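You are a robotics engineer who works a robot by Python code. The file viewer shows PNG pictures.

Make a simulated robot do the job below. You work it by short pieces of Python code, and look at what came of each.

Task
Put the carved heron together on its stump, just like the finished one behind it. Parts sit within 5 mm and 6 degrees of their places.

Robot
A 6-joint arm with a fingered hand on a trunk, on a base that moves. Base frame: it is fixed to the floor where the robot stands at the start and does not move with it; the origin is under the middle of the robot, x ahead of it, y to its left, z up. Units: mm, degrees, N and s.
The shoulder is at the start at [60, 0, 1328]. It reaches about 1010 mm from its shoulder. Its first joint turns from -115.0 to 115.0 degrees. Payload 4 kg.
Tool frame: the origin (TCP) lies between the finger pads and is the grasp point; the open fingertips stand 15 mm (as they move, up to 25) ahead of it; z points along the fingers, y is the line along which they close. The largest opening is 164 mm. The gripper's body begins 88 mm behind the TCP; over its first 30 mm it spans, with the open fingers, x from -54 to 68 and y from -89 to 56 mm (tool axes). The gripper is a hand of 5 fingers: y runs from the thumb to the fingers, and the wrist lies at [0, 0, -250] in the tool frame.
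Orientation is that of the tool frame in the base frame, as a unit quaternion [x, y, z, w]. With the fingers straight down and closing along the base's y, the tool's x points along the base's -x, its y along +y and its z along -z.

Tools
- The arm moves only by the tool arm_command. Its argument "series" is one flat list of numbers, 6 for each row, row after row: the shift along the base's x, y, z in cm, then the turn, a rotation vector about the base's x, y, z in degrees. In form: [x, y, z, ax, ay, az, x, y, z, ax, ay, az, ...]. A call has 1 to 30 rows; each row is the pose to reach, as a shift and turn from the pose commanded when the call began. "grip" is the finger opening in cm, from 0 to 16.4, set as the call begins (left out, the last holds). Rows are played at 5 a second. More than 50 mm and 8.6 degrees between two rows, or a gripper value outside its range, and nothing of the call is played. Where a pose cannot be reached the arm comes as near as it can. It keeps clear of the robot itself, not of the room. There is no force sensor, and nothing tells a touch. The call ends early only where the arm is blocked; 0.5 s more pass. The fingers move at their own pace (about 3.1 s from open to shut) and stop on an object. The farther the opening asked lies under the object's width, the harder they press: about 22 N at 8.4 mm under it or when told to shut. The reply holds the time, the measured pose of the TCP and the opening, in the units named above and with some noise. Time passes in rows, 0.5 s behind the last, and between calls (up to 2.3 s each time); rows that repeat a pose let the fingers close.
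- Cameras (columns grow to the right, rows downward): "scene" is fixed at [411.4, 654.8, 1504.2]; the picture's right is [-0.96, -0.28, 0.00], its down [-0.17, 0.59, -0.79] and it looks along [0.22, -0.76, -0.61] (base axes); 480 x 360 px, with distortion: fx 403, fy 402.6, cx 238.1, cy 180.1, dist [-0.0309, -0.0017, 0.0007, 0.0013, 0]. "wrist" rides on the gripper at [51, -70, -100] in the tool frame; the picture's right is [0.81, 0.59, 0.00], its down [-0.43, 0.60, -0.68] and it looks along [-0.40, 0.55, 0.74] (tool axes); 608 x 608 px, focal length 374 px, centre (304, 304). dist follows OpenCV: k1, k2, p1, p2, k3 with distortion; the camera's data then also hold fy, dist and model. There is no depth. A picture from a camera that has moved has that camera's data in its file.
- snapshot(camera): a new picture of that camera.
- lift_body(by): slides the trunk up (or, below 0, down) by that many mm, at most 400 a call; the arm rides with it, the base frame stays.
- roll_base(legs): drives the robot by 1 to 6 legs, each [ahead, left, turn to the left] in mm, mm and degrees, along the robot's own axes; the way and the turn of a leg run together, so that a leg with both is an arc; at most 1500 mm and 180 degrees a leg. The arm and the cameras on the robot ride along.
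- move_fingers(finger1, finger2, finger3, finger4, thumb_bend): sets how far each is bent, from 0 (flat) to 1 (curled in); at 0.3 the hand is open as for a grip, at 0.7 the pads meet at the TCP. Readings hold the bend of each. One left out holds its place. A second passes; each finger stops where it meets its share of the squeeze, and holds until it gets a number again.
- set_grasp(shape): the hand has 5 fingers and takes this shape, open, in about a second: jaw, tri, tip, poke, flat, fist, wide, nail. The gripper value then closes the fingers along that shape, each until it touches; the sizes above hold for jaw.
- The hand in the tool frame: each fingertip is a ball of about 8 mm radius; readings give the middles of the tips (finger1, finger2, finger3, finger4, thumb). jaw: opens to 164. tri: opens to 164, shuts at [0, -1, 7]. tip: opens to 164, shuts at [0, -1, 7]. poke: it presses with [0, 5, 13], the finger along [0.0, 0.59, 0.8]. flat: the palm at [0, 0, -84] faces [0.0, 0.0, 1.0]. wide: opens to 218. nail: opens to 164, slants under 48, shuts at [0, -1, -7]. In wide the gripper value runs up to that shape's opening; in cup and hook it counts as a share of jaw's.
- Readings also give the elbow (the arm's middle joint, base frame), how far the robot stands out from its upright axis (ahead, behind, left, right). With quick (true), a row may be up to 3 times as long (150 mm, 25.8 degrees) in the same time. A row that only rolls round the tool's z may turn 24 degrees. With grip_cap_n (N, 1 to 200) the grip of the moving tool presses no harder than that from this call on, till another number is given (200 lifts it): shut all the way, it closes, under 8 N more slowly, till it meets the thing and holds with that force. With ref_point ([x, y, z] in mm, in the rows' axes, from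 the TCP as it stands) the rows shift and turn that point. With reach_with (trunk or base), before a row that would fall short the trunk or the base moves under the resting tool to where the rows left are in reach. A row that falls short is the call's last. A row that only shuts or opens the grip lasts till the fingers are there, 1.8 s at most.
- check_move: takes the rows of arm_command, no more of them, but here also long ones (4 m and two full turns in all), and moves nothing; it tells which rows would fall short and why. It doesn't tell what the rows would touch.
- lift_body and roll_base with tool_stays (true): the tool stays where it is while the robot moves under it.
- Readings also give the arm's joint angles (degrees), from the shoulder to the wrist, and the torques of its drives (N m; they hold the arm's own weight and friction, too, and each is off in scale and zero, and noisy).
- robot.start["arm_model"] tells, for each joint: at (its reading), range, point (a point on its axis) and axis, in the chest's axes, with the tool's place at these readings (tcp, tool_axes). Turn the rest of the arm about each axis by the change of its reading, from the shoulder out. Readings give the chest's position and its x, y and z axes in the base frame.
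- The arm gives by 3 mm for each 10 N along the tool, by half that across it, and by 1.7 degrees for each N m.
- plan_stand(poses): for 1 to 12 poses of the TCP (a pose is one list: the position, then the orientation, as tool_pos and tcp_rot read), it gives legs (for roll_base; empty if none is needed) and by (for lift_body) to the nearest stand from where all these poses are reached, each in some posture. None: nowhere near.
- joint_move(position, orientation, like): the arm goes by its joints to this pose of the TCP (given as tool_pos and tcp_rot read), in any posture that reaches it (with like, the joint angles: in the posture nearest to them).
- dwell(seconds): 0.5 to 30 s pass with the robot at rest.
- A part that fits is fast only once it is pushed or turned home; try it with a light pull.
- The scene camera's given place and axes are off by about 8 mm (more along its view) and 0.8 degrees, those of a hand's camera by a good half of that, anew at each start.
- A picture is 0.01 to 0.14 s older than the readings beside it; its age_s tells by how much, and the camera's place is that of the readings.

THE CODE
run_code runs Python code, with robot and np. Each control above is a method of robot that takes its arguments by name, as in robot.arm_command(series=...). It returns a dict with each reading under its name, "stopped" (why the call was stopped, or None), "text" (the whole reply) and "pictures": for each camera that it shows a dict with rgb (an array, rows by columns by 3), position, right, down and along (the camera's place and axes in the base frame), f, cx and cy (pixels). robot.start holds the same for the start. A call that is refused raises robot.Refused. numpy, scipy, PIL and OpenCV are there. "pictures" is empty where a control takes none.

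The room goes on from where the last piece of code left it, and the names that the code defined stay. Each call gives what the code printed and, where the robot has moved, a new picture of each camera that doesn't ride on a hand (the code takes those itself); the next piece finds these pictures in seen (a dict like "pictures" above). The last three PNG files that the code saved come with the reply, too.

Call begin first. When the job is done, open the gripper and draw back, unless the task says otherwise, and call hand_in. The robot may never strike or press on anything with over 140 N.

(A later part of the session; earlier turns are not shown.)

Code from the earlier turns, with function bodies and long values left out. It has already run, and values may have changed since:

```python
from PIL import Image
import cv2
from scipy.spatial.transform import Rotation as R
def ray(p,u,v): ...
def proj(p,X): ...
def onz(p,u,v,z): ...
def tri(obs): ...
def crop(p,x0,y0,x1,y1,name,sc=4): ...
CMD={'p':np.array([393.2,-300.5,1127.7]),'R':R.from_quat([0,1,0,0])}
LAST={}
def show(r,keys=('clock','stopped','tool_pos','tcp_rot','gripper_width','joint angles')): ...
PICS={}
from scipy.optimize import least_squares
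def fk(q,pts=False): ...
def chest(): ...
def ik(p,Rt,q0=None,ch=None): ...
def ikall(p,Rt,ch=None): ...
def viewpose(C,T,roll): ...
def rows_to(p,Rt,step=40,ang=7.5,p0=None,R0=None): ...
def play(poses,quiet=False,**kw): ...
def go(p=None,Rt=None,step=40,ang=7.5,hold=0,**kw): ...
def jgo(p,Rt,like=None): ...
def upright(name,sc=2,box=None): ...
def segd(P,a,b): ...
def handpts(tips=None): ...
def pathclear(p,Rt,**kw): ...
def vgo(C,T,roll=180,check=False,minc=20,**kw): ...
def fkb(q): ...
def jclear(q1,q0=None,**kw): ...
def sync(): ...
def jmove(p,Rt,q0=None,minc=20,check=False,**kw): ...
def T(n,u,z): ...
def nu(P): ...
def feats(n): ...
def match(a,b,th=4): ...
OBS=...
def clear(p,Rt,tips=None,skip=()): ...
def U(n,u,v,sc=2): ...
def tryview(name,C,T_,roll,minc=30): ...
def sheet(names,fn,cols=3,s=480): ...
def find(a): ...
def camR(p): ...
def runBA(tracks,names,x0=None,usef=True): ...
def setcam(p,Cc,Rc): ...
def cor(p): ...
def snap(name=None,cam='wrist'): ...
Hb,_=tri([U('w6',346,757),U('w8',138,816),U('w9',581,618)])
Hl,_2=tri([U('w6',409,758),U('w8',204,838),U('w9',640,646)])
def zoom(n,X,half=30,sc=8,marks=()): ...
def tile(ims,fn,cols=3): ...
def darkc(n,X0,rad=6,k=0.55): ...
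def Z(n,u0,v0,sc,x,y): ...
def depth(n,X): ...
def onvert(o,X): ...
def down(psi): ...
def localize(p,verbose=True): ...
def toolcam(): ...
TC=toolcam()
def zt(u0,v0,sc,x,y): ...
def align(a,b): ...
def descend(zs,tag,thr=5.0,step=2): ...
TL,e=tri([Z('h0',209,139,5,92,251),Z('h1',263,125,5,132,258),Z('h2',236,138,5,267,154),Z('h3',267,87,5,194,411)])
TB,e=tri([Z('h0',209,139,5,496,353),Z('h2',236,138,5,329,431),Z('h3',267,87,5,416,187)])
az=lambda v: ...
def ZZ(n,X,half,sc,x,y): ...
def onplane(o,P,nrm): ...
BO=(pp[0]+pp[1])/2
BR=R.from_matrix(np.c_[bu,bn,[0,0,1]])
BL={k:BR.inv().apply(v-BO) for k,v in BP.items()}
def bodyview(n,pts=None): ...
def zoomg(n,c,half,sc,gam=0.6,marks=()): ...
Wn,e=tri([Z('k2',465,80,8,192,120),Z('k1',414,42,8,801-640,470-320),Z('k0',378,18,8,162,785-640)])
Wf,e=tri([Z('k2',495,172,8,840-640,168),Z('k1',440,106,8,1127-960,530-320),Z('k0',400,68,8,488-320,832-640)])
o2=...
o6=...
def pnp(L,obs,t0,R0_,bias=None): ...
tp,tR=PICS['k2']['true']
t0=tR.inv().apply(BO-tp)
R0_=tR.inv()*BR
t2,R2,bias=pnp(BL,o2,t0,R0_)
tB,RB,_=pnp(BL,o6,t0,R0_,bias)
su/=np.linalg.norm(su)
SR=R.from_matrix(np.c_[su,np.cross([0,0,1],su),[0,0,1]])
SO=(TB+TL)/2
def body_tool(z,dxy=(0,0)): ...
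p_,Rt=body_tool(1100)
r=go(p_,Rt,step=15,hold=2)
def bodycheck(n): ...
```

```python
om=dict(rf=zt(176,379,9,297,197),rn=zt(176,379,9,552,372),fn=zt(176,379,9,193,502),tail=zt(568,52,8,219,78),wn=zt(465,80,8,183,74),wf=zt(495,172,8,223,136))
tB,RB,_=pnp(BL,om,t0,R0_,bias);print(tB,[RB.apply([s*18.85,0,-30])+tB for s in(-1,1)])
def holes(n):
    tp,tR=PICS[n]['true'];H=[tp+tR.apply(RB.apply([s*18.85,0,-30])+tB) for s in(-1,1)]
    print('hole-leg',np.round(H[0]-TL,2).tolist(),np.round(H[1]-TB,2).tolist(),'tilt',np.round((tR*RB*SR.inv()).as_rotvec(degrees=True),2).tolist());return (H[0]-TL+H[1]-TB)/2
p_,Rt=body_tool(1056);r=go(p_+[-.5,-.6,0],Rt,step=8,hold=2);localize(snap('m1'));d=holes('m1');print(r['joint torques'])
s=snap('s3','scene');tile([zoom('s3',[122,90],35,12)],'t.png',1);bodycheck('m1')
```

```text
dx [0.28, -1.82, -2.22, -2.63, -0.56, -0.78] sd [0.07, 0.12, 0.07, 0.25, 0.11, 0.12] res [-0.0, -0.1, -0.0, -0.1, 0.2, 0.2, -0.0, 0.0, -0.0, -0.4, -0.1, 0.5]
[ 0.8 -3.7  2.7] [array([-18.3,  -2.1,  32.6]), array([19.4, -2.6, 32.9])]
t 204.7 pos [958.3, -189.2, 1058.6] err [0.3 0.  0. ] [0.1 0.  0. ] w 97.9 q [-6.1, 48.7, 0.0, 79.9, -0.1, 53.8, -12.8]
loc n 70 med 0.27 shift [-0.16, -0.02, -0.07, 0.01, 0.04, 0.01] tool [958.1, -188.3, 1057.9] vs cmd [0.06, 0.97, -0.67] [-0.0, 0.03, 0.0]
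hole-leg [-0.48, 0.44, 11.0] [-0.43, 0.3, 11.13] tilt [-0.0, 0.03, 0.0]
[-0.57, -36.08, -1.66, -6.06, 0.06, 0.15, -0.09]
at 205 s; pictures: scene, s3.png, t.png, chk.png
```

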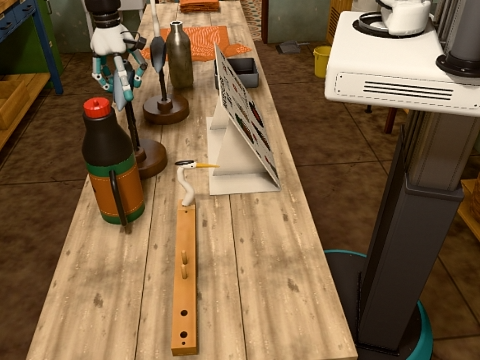

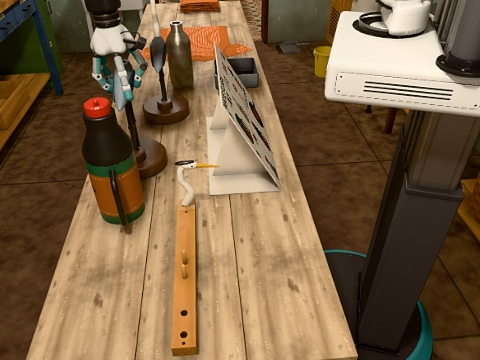

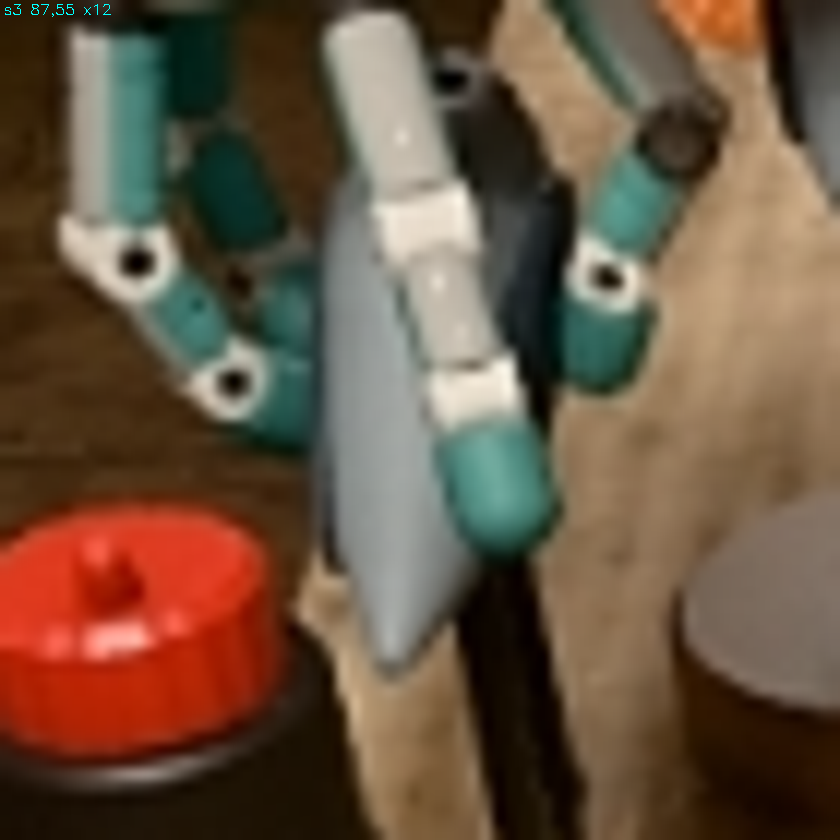

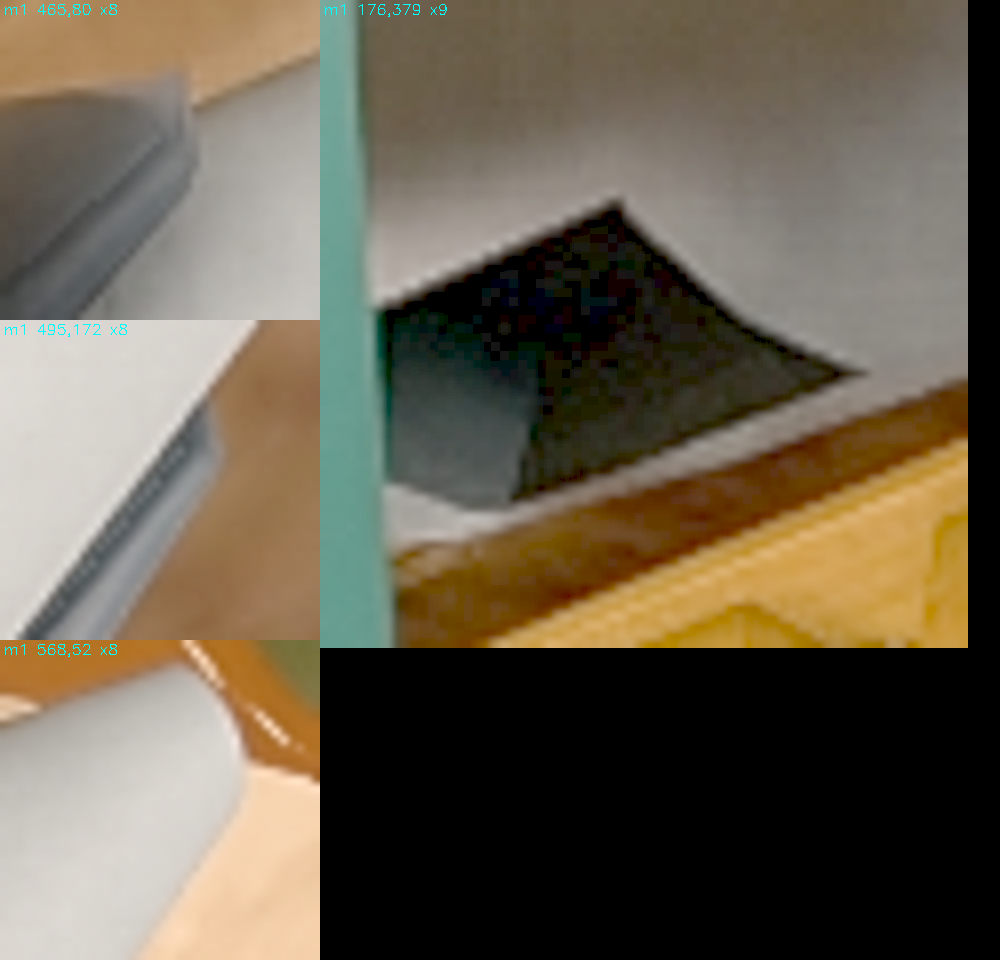

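```python
def shift(a,b,c,half=14,s=10):
    A=cv2.cvtColor(PICS[a]['rgb'],cv2.COLOR_RGB2GRAY).astype(np.float32);B=cv2.cvtColor(PICS[b]['rgb'],cv2.COLOR_RGB2GRAY).astype(np.float32)
    u,v=c;t=A[v-half:v+half,u-half:u+half];w=B[v-half-s:v+half+s,u-half-s:u+half+s]
    m=cv2.matchTemplate(w,t,cv2.TM_CCOEFF_NORMED);_,mx,_,(i,j)=cv2.minMaxLoc(m);return (i-s,j-s,round(mx,2))
def descend(zs,tag,ref=None,cs=(),thr=4.0,step=2,smax=3,base=None):
    nm=[]
    for i,z in enumerate(zs):
        r=go([CMD['p'][0],CMD['p'][1],z],step=step,hold=1,quiet=True);n=f'{tag}{i}';tp,tR=localize(snap(n),False);nm.append(n)
        t2=r['joint torques'][1]
        if base is None: base=t2
        sh=[shift(ref,n,c) for c in cs]
        print(round(CMD['p'][2],1),tp,r['joint torques'],sh)
        if t2-base>thr: print('contact');break
        if sh and max(np.hypot(s[0],s[1]) for s in sh)>smax: print('shifted');break
    return nm
go(CMD['p']+[.3,-.3,0],quiet=True)
nm=descend([1052,1048,1045,1042,1039,1035,1031,1027,1024,1022,1020,1018],'n','m1',[(212,408),(480,105)])
holes(nm[-1]);bodycheck(nm[-1])
```

```text
1052.0 [ 958.5 -188.8 1052.3] [-0.54, -34.86, -1.86, -6.14, 0.07, 0.32, -0.1] [(0, 0, 1.0), (0, 0, 1.0)]
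1048.0 [ 958.5 -189.9 1047.7] [-0.64, -35.36, -1.55, -6.24, 0.04, 0.18, -0.04] [(0, 0, 1.0), (0, 0, 1.0)]
1045.0 [ 958.2 -189.6 1044.3] [-0.79, -35.35, -1.96, -6.35, 0.03, 0.29, -0.05] [(0, 0, 1.0), (0, 0, 1.0)]
1042.0 [ 958.8 -189.2 1041.7] [-1.43, -36.35, -1.65, -5.97, 0.0, 0.15, -0.01] [(0, 0, 1.0), (0, 0, 1.0)]
1039.0 [ 958.7 -189.1 1039.2] [-0.54, -35.91, -1.8, -6.05, 0.03, 0.14, -0.09] [(0, 0, 1.0), (0, 0, 1.0)]
1035.0 [ 958.5 -189.2 1035.1] [-1.16, -36.5, -1.72, -5.94, 0.05, 0.15, 0.0] [(0, 0, 1.0), (0, 0, 1.0)]
1031.0 [ 958.  -189.1 1029.9] [-0.58, -35.11, -1.78, -6.35, 0.06, 0.33, -0.08] [(0, 0, 1.0), (0, 0, 0.99)]
1027.0 [ 958.8 -188.2 1027.1] [-1.42, -36.46, -1.62, -5.98, 0.0, 0.17, 0.0] [(0, 0, 1.0), (0, 0, 0.99)]
1024.0 [ 958.6 -189.2 1023.8] [-0.52, -36.41, -1.87, -6.02, 0.03, 0.18, -0.06] [(0, 0, 1.0), (0, 0, 0.99)]
1022.0 [ 959.3 -189.5 1021.9] [-0.72, -36.22, -1.81, -5.85, 0.13, 0.26, -0.12] [(-1, 0, 1.0), (1, 1, 0.97)]
1020.0 [ 958.9 -189.1 1021.5] [-0.39, -32.78, -1.66, -5.2, 0.02, 0.24, -0.09] [(-1, 1, 0.98), (1, 1, 0.98)]
1018.0 [ 958.8 -189.5 1020.4] [-0.64, -30.05, -1.78, -4.57, 0.01, 0.2, -0.04] [(-2, 2, 0.99), (2, 1, 0.98)]
contact
hole-leg [0.36, -0.73, -26.48] [0.39, -0.88, -26.35] tilt [0.03, -0.08, 0.03]
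at 214 s; pictures: scene, n10.png, n11.png, chk.png
```

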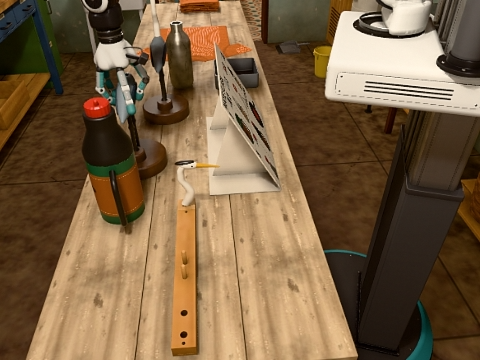

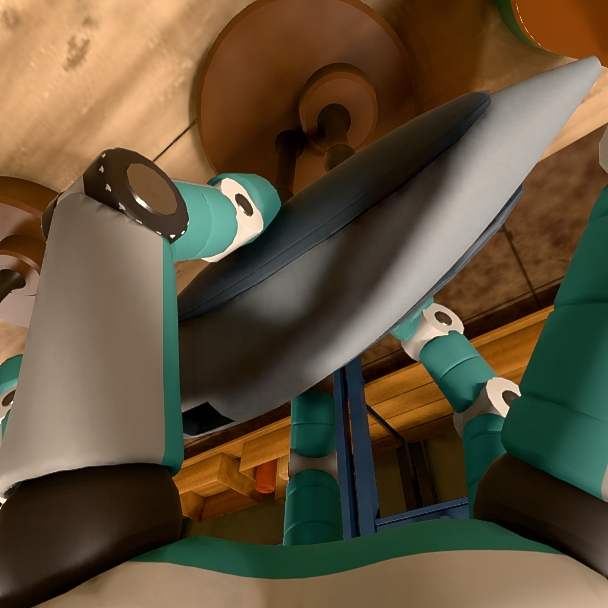

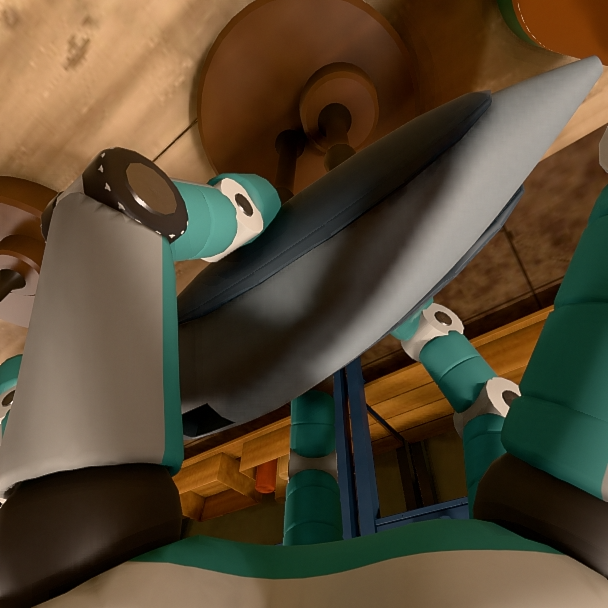

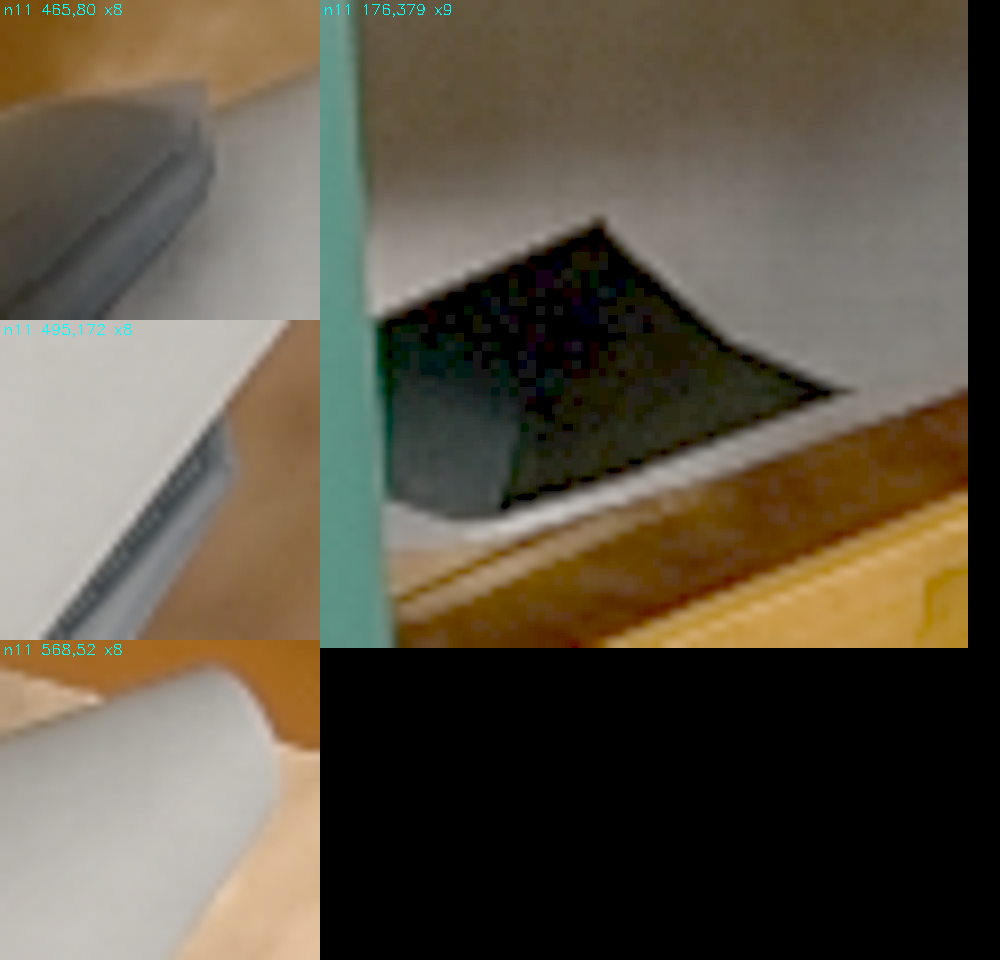

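```python
go([CMD['p'][0],CMD['p'][1],1021],step=2,hold=1)
r=robot.move_fingers(finger2=0.45,finger3=0.45,thumb_bend=0.45);LAST.update(r);print(r['fingertips'])
r=robot.dwell(seconds=1);LAST.update(r);print(r['fingertips'])
localize(snap('o0'))
r=go(CMD['p']+[0,0,75],step=10,hold=1);localize(snap('o1'))
```

```text
t 215.1 pos [958.9, -189.2, 1021.1] err [0.6 0.3 0.1] [-0.   0.1  0. ] w 97.9 q [-6.0, 52.4, 0.0, 79.2, -0.1, 50.8, -12.9]
[[111.8, -35.8, -10.2], [34.1, 45.9, 7.3], [-33.1, 44.2, 7.0], [-110.3, -35.3, -10.5], [0.2, -58.6, 6.7]]
[[111.8, -35.8, -10.2], [35.0, 48.3, 7.3], [-34.9, 47.2, 6.9], [-110.3, -35.3, -10.5], [0.2, -58.6, 6.7]]
loc n 75 med 0.28 shift [-0.46, 0.8, -0.44, 0.08, -0.03, -0.05] tool [958.4, -189.8, 1020.6] vs cmd [0.08, -0.23, -0.38] [0.04, 0.03, 0.0]
t 219.3 pos [959.0, -189.4, 1095.3] err [ 0.7  0.1 -0.7] [-0.1 -0.2 -0.1] w 100.4 q [-6.1, 45.4, 0.0, 79.7, -0.1, 57.2, -12.8]
loc n 243 med 0.17 shift [-0.76, -0.71, -0.52, 0.03, 0.01, -0.02] tool [958.5, -188.2, 1095.3] vs cmd [0.19, 1.3, -0.66] [0.01, -0.03, 0.01]
at 219 s; pictures: scene, o0.png, o1.png
```

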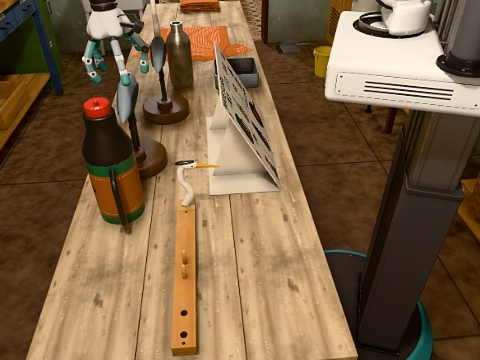

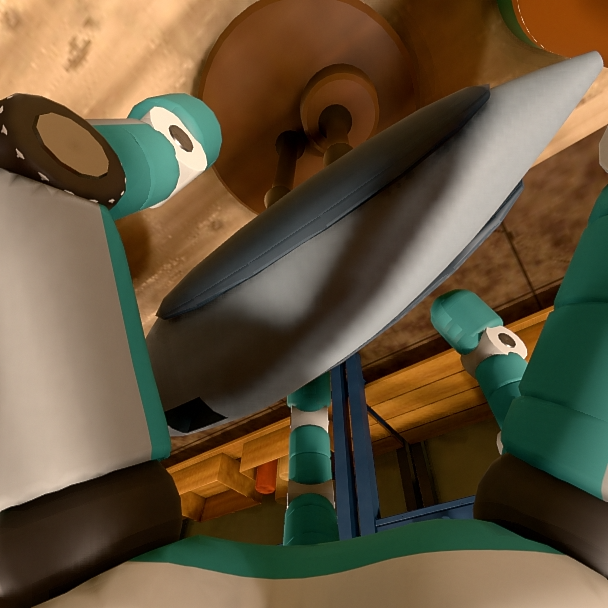

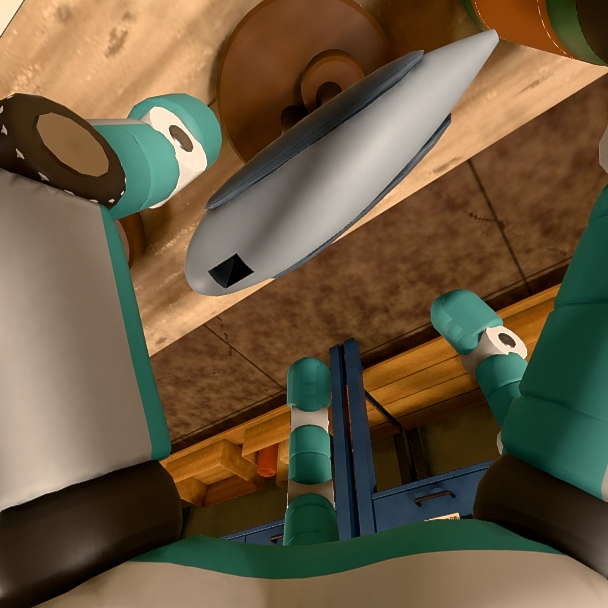

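```python
go([965,-222,1125],down(-10),hold=2);localize(snap('o2'))
go([968,-226,1135],down(70),hold=2);localize(snap('o3'))
SK2=np.array([SO[0],SO[1],1020])+SR.apply([-38.95,0,43])
pred=[np.array([SO[0],SO[1],1020])+SR.apply(BL[k]) for k in BL]
tile([zoomg(n,SK2,33,7,0.7,pred) for n in('o1','o2','o3')]+[zoomg(n,pred[4],33,7,0.7,pred) for n in('o1','o2','o3')],'t.png',3)
```

```text
t 221.7 pos [965.4, -220.5, 1124.8] err [ 0.4  1.5 -0.2] [ 0.   0.  -0.1] w 100.4 q [-2.9, 41.9, 0.0, 81.1, 0.1, 56.9, -76.8]
loc n 246 med 0.2 shift [-0.42, -1.28, -1.78, -0.04, 0.11, 0.04] tool [965.1, -221.6, 1125.3] vs cmd [0.06, 0.37, 0.28] [0.05, -0.01, 0.02]
t 224.4 pos [967.9, -226.3, 1134.1] err [-0.1 -0.3 -0.9] [-0.  -0.2  0.2] w 100.4 q [-2.6, 41.4, 0.0, 80.4, 0.1, 57.9, -157.3]
loc n 100 med 0.35 shift [0.01, 0.13, 0.06, 0.09, 0.01, 0.07] tool [968.4, -225.5, 1133.8] vs cmd [0.39, 0.51, -1.17] [0.04, -0.09, 0.2]
at 224 s; pictures: scene, o2.png, o3.png, t.png
```

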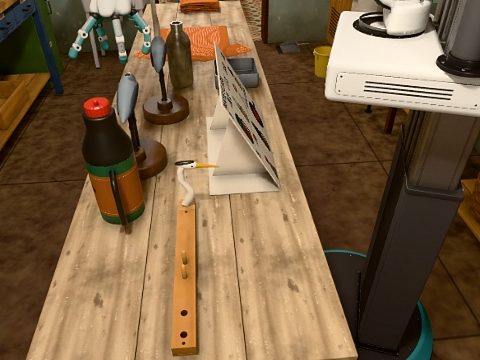

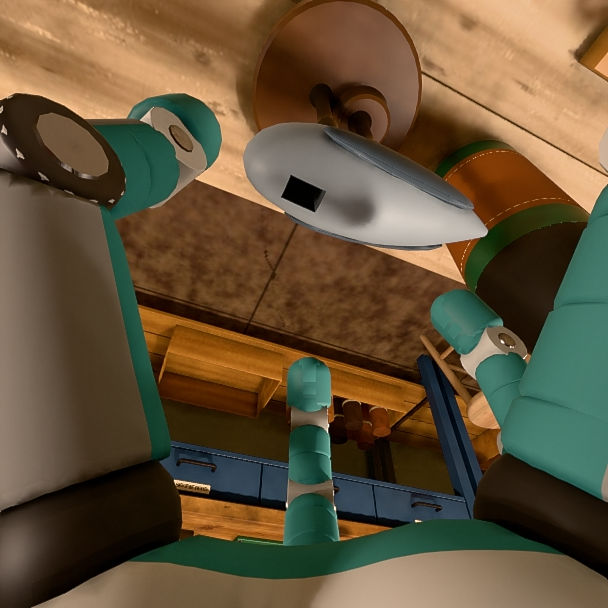

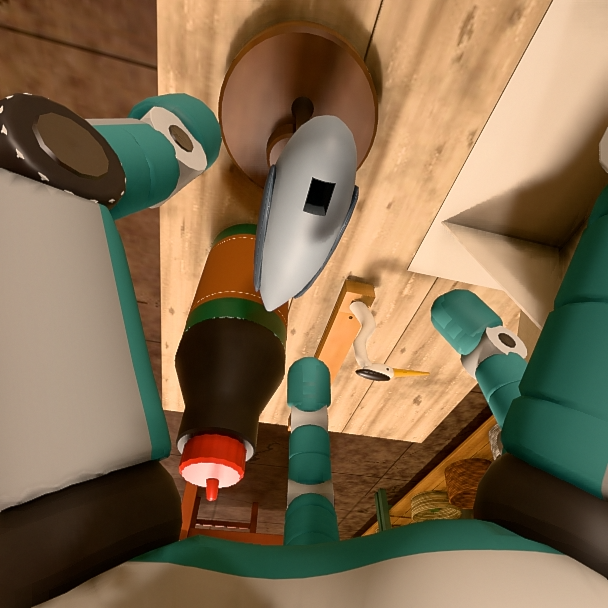

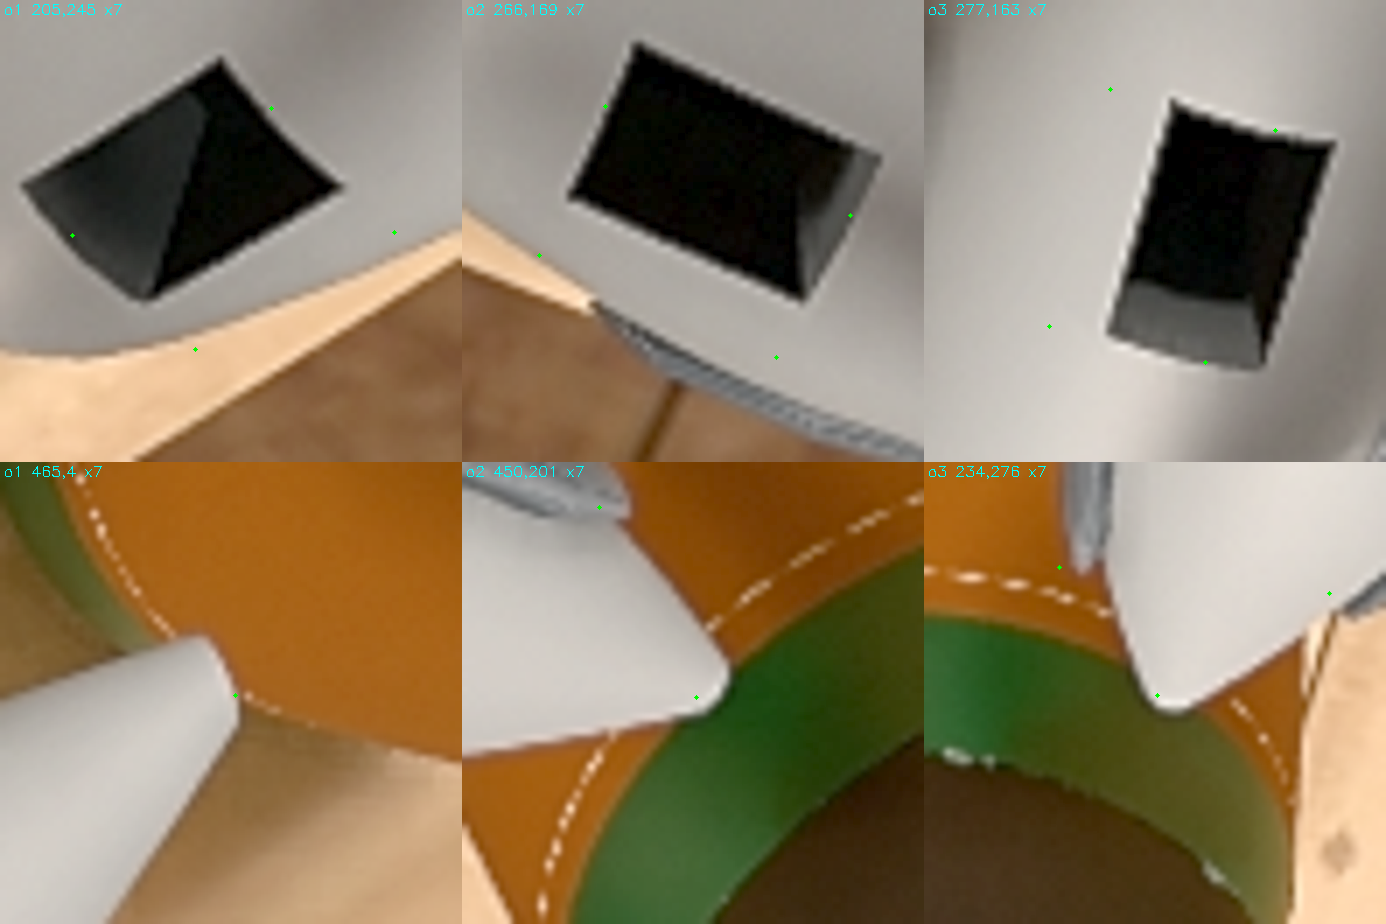

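```python
def rigid(L,W):
    ks=list(W);A=np.array([L[k] for k in ks]);B=np.array([W[k] for k in ks]);Rr,_=R.align_vectors(B-B.mean(0),A-A.mean(0));return B.mean(0)-Rr.apply(A.mean(0)),Rr
def multipnp(L,obs,t0,R0_):
    def f(x):
        Rr=R.from_rotvec(x[3:],degrees=True)*R0_
        return np.concatenate([proj(p,Rr.apply(L[k])+t0+x[:3])[0]-[u,v] for k,(p,u,v) in obs])
    s=least_squares(f,np.zeros(6));cov=np.linalg.inv(s.jac.T@s.jac)*0.4**2
    print('d(body axes)',np.round(R0_.inv().apply(s.x[:3]),2).tolist(),'rot',np.round(R0_.inv().apply(s.x[3:]),2).tolist(),'sd',np.round(np.sqrt(np.diag(cov)),2).tolist(),'rms',np.round(s.fun.std(),2))
    return t0+s.x[:3],R.from_rotvec(s.x[3:],degrees=True)*R0_
ob=[]
for k,l in dict(rf=[('o1',221,56),('o2',882,155),('o3',1264,369)],rn=[('o1',345,186),('o2',804,303),('o3',1107,333)],ff=[('o1',20,185),('o2',635,41),('o3',1337,142)],fn=[('o1',148,302),('o2',567,196),('o3',1171,98)]).items():
    oo=[ZZ(n,SK2,33,7,x,y) for n,x,y in l];print(k,tri(oo));ob+=[(k,o) for o in oo]
oo=[ZZ(n,pred[4],33,7,x,y) for n,x,y in(('o1',224,675),('o2',716,692),('o3',1170,700))];print(tri(oo),pred[4]);ob+=[('tail',o) for o in oo]
BO2,BR2=multipnp(BL,ob,np.array([SO[0],SO[1],1020]),SR)
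```

```text
rf (array([ 955.3, -221. , 1062.9]), [0.1, 0.3, 0.2])
rn (array([ 966.4, -217.1, 1063.2]), [0.2, 0.3, 0.2])
ff (array([ 961.2, -237.7, 1062.1]), [0.1, 0.2, 0.1])
fn (array([ 972.4, -233.7, 1061.9]), [0.2, 0.2, 0.2])
(array([918. , -93.6, 999.6]), [0.3, 0.6, 0.4]) [919.5 -92.7 998.3]
d(body axes) [0.05, 3.01, -0.23] rot [-1.47, -0.22, -0.55] sd [0.23, 0.1, 0.11, 0.19, 0.5, 0.24] rms 0.45
at 224 s; pictures: none, as the robot has not moved
```

```python
OBS['body']=([918,-93,1000],[965,-225,1035],30)
go([960,-226,1200],down(40));go([790,-100,1210],down(20))
r=robot.move_fingers(finger1=0.0,finger2=0.0,finger3=0.0,finger4=0.0,thumb_bend=0.0);LAST.update(r);r=robot.dwell(seconds=1);LAST.update(r)
go([680,150,1200],down(-30))
NK=[745,-35,900]
for nm_,C_,T_,roll in (('p0',[640,230,1080],NK,180),('p1',[520,120,1080],NK,180),('p2',[700,130,1230],NK,180)):
    if tryview(nm_,C_,T_,roll,minc=25): localize(PICS[nm_])
tile([zoom(n,NK,90,4) for n in('p0','p1','p2','b2') if n in PICS],'t.png',2)
```

```text
t 225.9 pos [961.7, -226.0, 1200.9] err [1.7 0.  0.9] [ 0.3 -0.  -0. ] w 100.4 q [-2.5, 35.9, 0.0, 79.5, 0.3, 64.5, -127.3]
t 227.6 pos [790.2, -100.6, 1209.2] err [ 0.2 -0.6 -0.8] [ 0.  -0.2  0. ] w 100.4 q [-19.0, 13.8, 0.0, 111.1, 0.0, 54.8, -90.8]
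t 231.7 pos [680.0, 150.5, 1200.3] err [0.  0.5 0.3] [-0.2  0.2 -0. ] w 123.7 q [-49.8, 22.3, 0.0, 100.6, 0.1, 57.2, -10.0]
p0 ok ('neck', 76) [-54.2, 44.3, 0.0, 99.4, -17.7, 45.6, 100.2] [ 0.7 -0.5  1.6]
loc n 83 med 0.42 shift [-0.54, 1.05, 0.31, 0.02, 0.03, -0.05] tool [681.0, 128.7, 1006.4] vs cmd [0.64, 0.69, 0.32] [0.17, 0.11, 0.24]
p1 ok ('neck', 65) [-57.5, 31.9, 0.0, 125.4, -32.5, 26.8, 86.2] [ 0.9 -0.4  0.5]
loc n 110 med 0.27 shift [-0.18, 0.94, -0.04, -0.02, -0.04, -0.11] tool [608.6, 59.0, 1004.6] vs cmd [-0.49, 0.42, 0.64] [-0.03, -0.04, -0.12]
p2 ok ('flasktop', 56) [-34.0, 24.3, 0.0, 114.6, 23.6, 38.4, 54.6] [0.1 0.7 0.1]
loc n 171 med 0.29 shift [-0.79, 0.79, 0.16, -0.05, 0.07, 0.04] tool [715.6, 75.2, 1111.0] vs cmd [0.54, 0.48, 0.21] [-0.11, 0.22, 0.29]
at 241 s; pictures: scene, p1.png, p2.png, t.png
```

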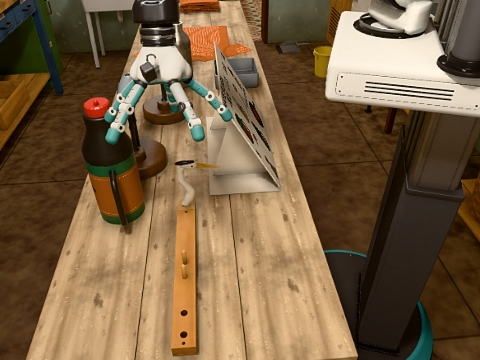

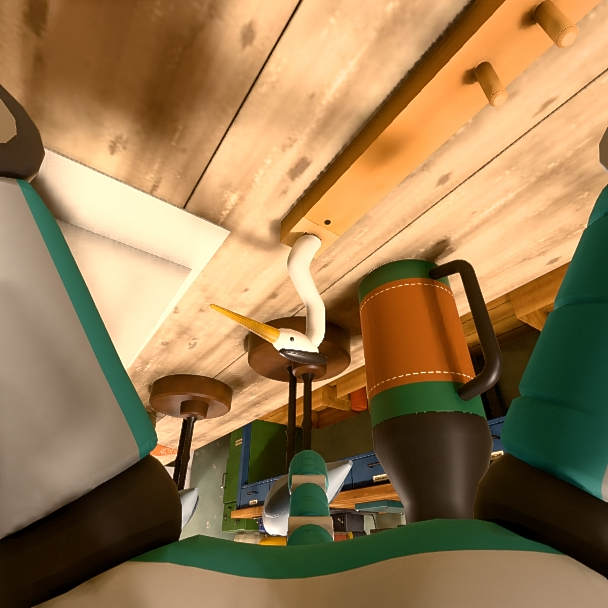

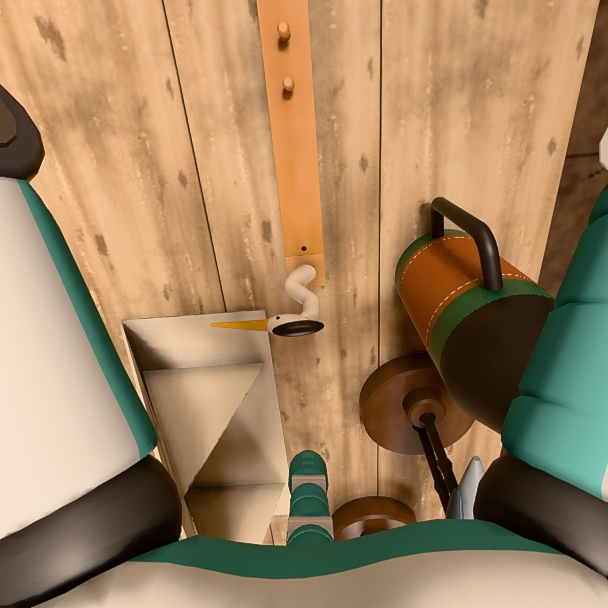

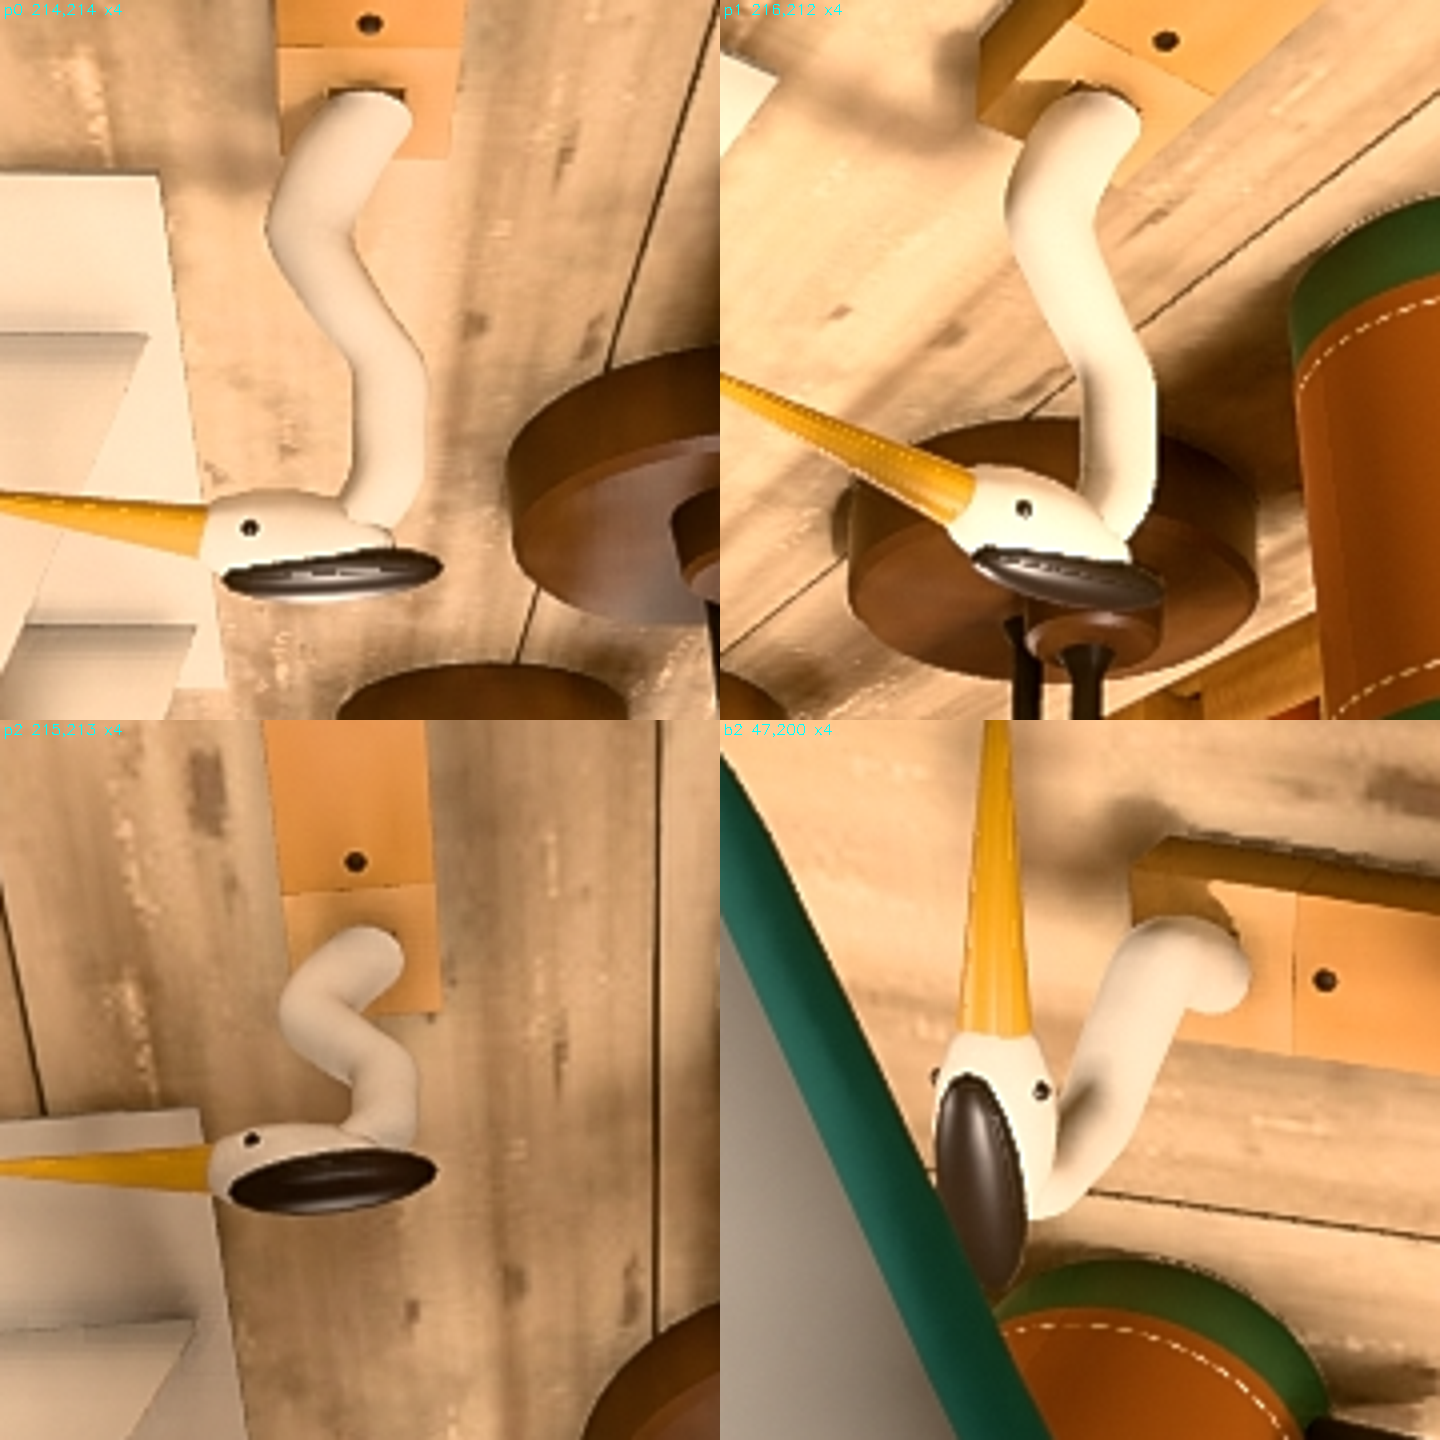

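```python
NP={}
NP['eye'],e=tri([ZZ(n,NK,90,4,x,y) for n,x,y in(('p0',250,527),('p1',1023,508),('p2',252,1139),('b2',1041,1090))]);print('eye',NP['eye'],e)
NP['crest'],e=tri([ZZ(n,NK,90,4,x,y) for n,x,y in(('p0',443,567),('p2',437,1170),('b2',995,1300))]);print('crest',NP['crest'],e)
NP['beak'],e=tri([(PICS['p1'],210,305),(PICS['p2'],211,324.5),(PICS['a6'],544.5,114)]);print('beak',NP['beak'],e,az(NP['beak']-NP['crest']))
nb=(NP['beak']-NP['crest'])*[1,1,0];nb/=np.linalg.norm(nb);nn_=np.cross([0,0,1],nb)
for n,l in (('p0',((372,108),(345,160),(310,232),(350,305),(391,375),(390,420),(388,470),(365,515),(280,527),(205,530))),('p2',((372,955),(312,1010),(385,1085),(386,1120)))):
    for x,y in l:
        P_=onplane(ZZ(n,NK,90,4,x,y),NP['beak'],nn_);print(n,P_,round((P_-NP['crest'])@nb,1))
print('tube d',72/4*depth('p0',np.array([755,-35,920]))/374.5)
print('slot',[onz(*ZZ('p0',NK,90,4,x,y),827.6) for x,y in((328,89),(404,88))])
tile([zoom(n,NP['beak'],15,10,[NP['beak']]) for n in('p0','p1','p2','a6','b1','a3')],'t.png',3)
```

```text
eye [718.9 -31.1 948.4] [0.1, 0.2, 0.1, 0.2]
crest [758.6 -24.2 954.1] [0.9, 0.4, 0.9]
beak [662.9 -61.  937.3] [0.2, 0.4, 0.2] -159.0
p0 [745.4 -29.3 829.1] 14.1
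p0 [739.2 -31.6 845.9] 20.8
p0 [731.7 -34.5 867.9] 28.9
p0 [740.4 -31.2 888.6] 19.5
p0 [748.9 -27.9 907.3] 10.4
p0 [748.6 -28.  918.7] 10.8
p0 [748.  -28.3 931. ] 11.4
p0 [743.4 -30.  941.6] 16.3
p0 [727.1 -36.3 944.5] 33.8
p0 [712.7 -41.8 945.3] 49.2
p2 [746.4 -28.9 830.8] 13.1
p2 [731.  -34.8 865.6] 29.6
p2 [748.6 -28.  912.9] 10.7
p2 [748.6 -28.1 930.4] 10.8
tube d 15.85435765474316
slot [array([733.4, -28.5, 827.6]), array([750.6, -21.2, 827.6])]
at 241 s; pictures: t.png
```

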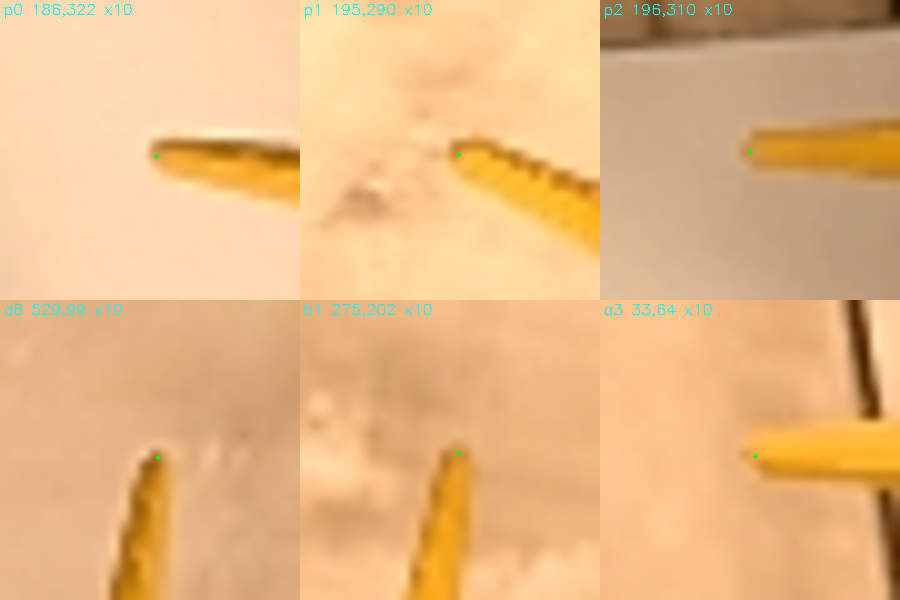

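```python
go([700,80,1180],down(-105))
r=robot.set_grasp(shape='jaw');LAST.update(r)
r=go(grip=8.0,hold=9);print(r['fingertips'])
NX=np.array([748.5,-28.1,0])
go([NX[0],NX[1],1150]);r=go([NX[0],NX[1],1000],step=20,hold=2);localize(snap('q0'))
tile([zoom('q0',[270,200],110,5,[NP['eye'],NP['crest'],NP['beak'],[[NX[0],NX[1],z] for z in(907,913,919,931)]])],'t.png',1)
```

```text
t 242.4 pos [699.6, 79.2, 1180.1] err [-0.4 -0.8  0.1] [-0.2 -0.1  0. ] w 123.7 q [-42.8, 18.7, 0.0, 109.3, -0.2, 51.9, 58.2]
t 247.1 pos [700.4, 79.3, 1179.6] err [ 0.4 -0.7 -0.4] [-0.2 -0.1  0. ] w 79.3 q [-42.8, 18.6, 0.0, 109.4, -0.2, 51.8, 58.2]
[[44.9, -15.2, 6.8], [28.3, 39.2, 7.1], [-27.8, 39.9, 6.3], [-45.1, -15.1, 6.8], [-0.1, -48.3, 7.0]]
t 248.4 pos [749.1, -29.0, 1150.8] err [ 0.6 -0.9  0.8] [0.1 0.2 0.1] w 79.3 q [-28.9, 18.1, 0.0, 115.1, 0.2, 46.8, 44.0]
t 250.5 pos [749.0, -27.0, 1000.2] err [0.5 1.1 0.2] [-0.1  0.2  0.1] w 79.3 q [-29.1, 36.5, 0.0, 115.0, 0.1, 28.5, 44.3]
loc n 53 med 0.48 shift [-0.57, 0.0, -0.27, -0.05, 0.08, -0.04] tool [748.4, -26.4, 999.7] vs cmd [-0.13, 1.74, -0.31] [-0.08, 0.15, 0.09]
at 251 s; pictures: scene, q0.png, t.png
```

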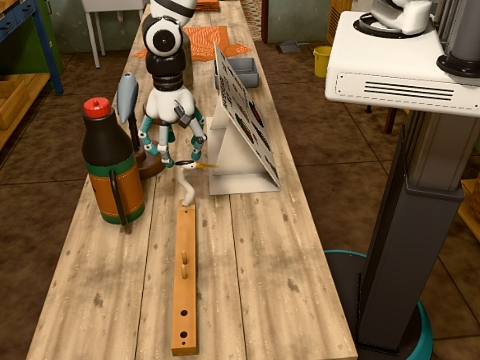

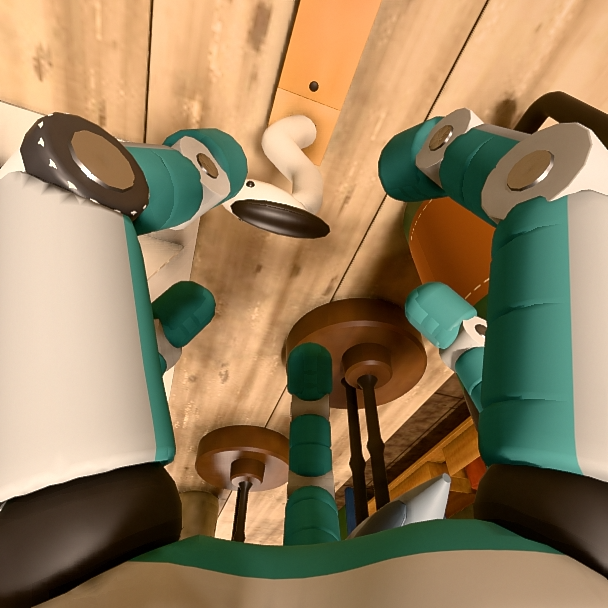

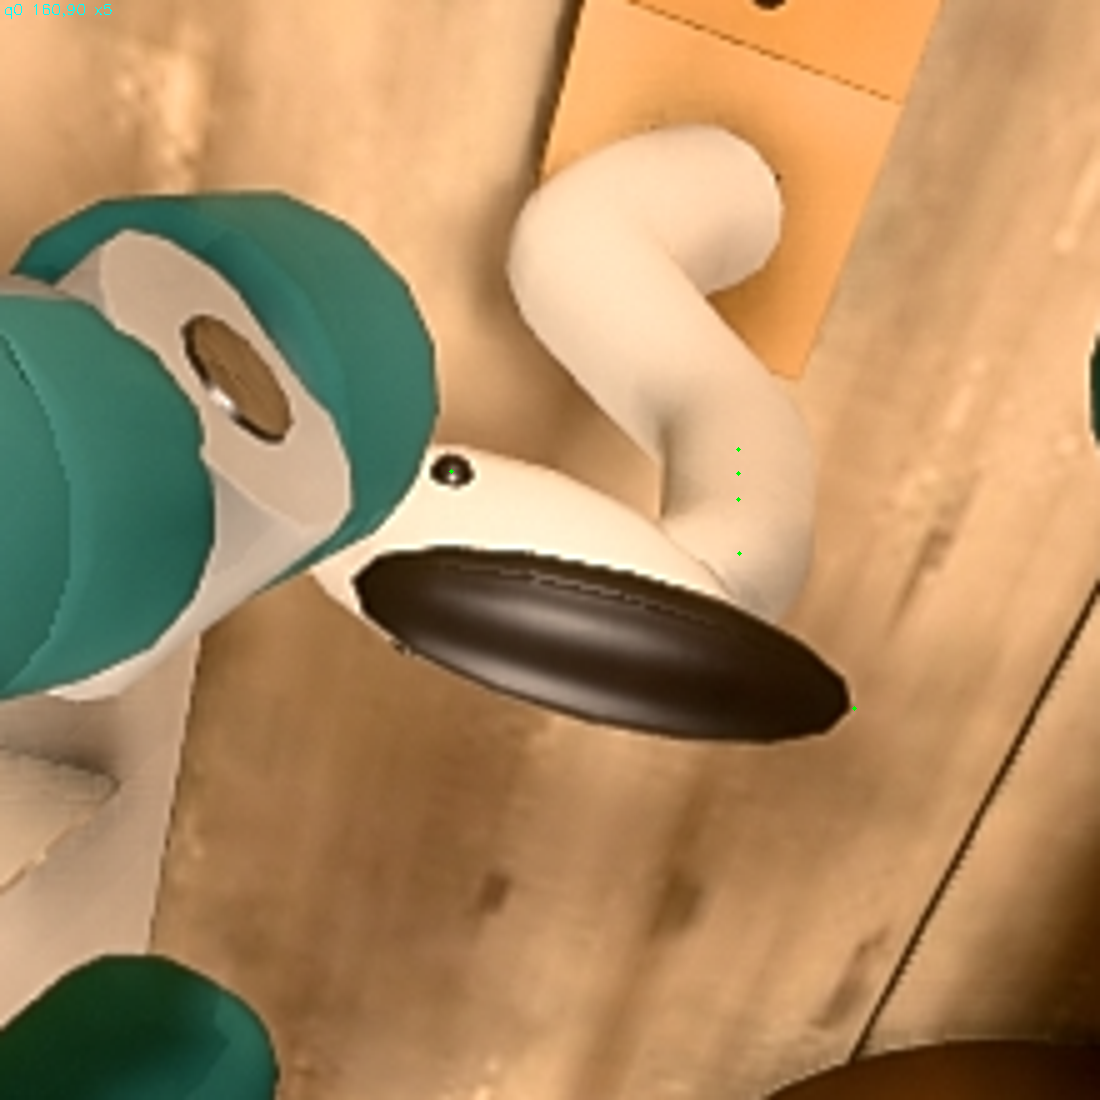

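```python
r=go([NX[0],NX[1]-.8,955],step=10,hold=1);localize(snap('q1'))
r=go([NX[0],NX[1]-.8,920.5],step=7,hold=2);localize(snap('q2'))
tile([zoom(n,[290,270],130,3,[NP['eye'],NP['crest'],NP['beak'],[[NX[0],NX[1],z] for z in(907,913,919,931)]]) for n in('q1','q2')],'t.png',2)
```

```text
t 252.5 pos [749.0, -28.4, 954.4] err [ 0.5  0.5 -0.6] [-0.1  0.2  0.1] w 79.3 q [-29.0, 42.8, 0.0, 113.2, 0.1, 24.0, 44.2]
loc n 40 med 0.44 shift [-0.46, 1.09, 0.39, 0.05, -0.05, -0.06] tool [748.5, -27.3, 955.1] vs cmd [-0.02, 1.65, 0.12] [-0.01, 0.09, 0.07]
t 254.0 pos [748.5, -28.4, 921.2] err [0.  0.5 0.7] [-0.1  0.2  0.1] w 79.3 q [-29.0, 47.7, 0.0, 111.4, 0.1, 20.8, 44.1]
loc n 20 med 0.46 shift [0.4, 0.26, -0.25, 0.01, 0.01, 0.04] tool [747.9, -27.6, 920.7] vs cmd [-0.61, 1.32, 0.17] [-0.08, 0.07, 0.1]
at 254 s; pictures: scene, q1.png, q2.png, t.png
```

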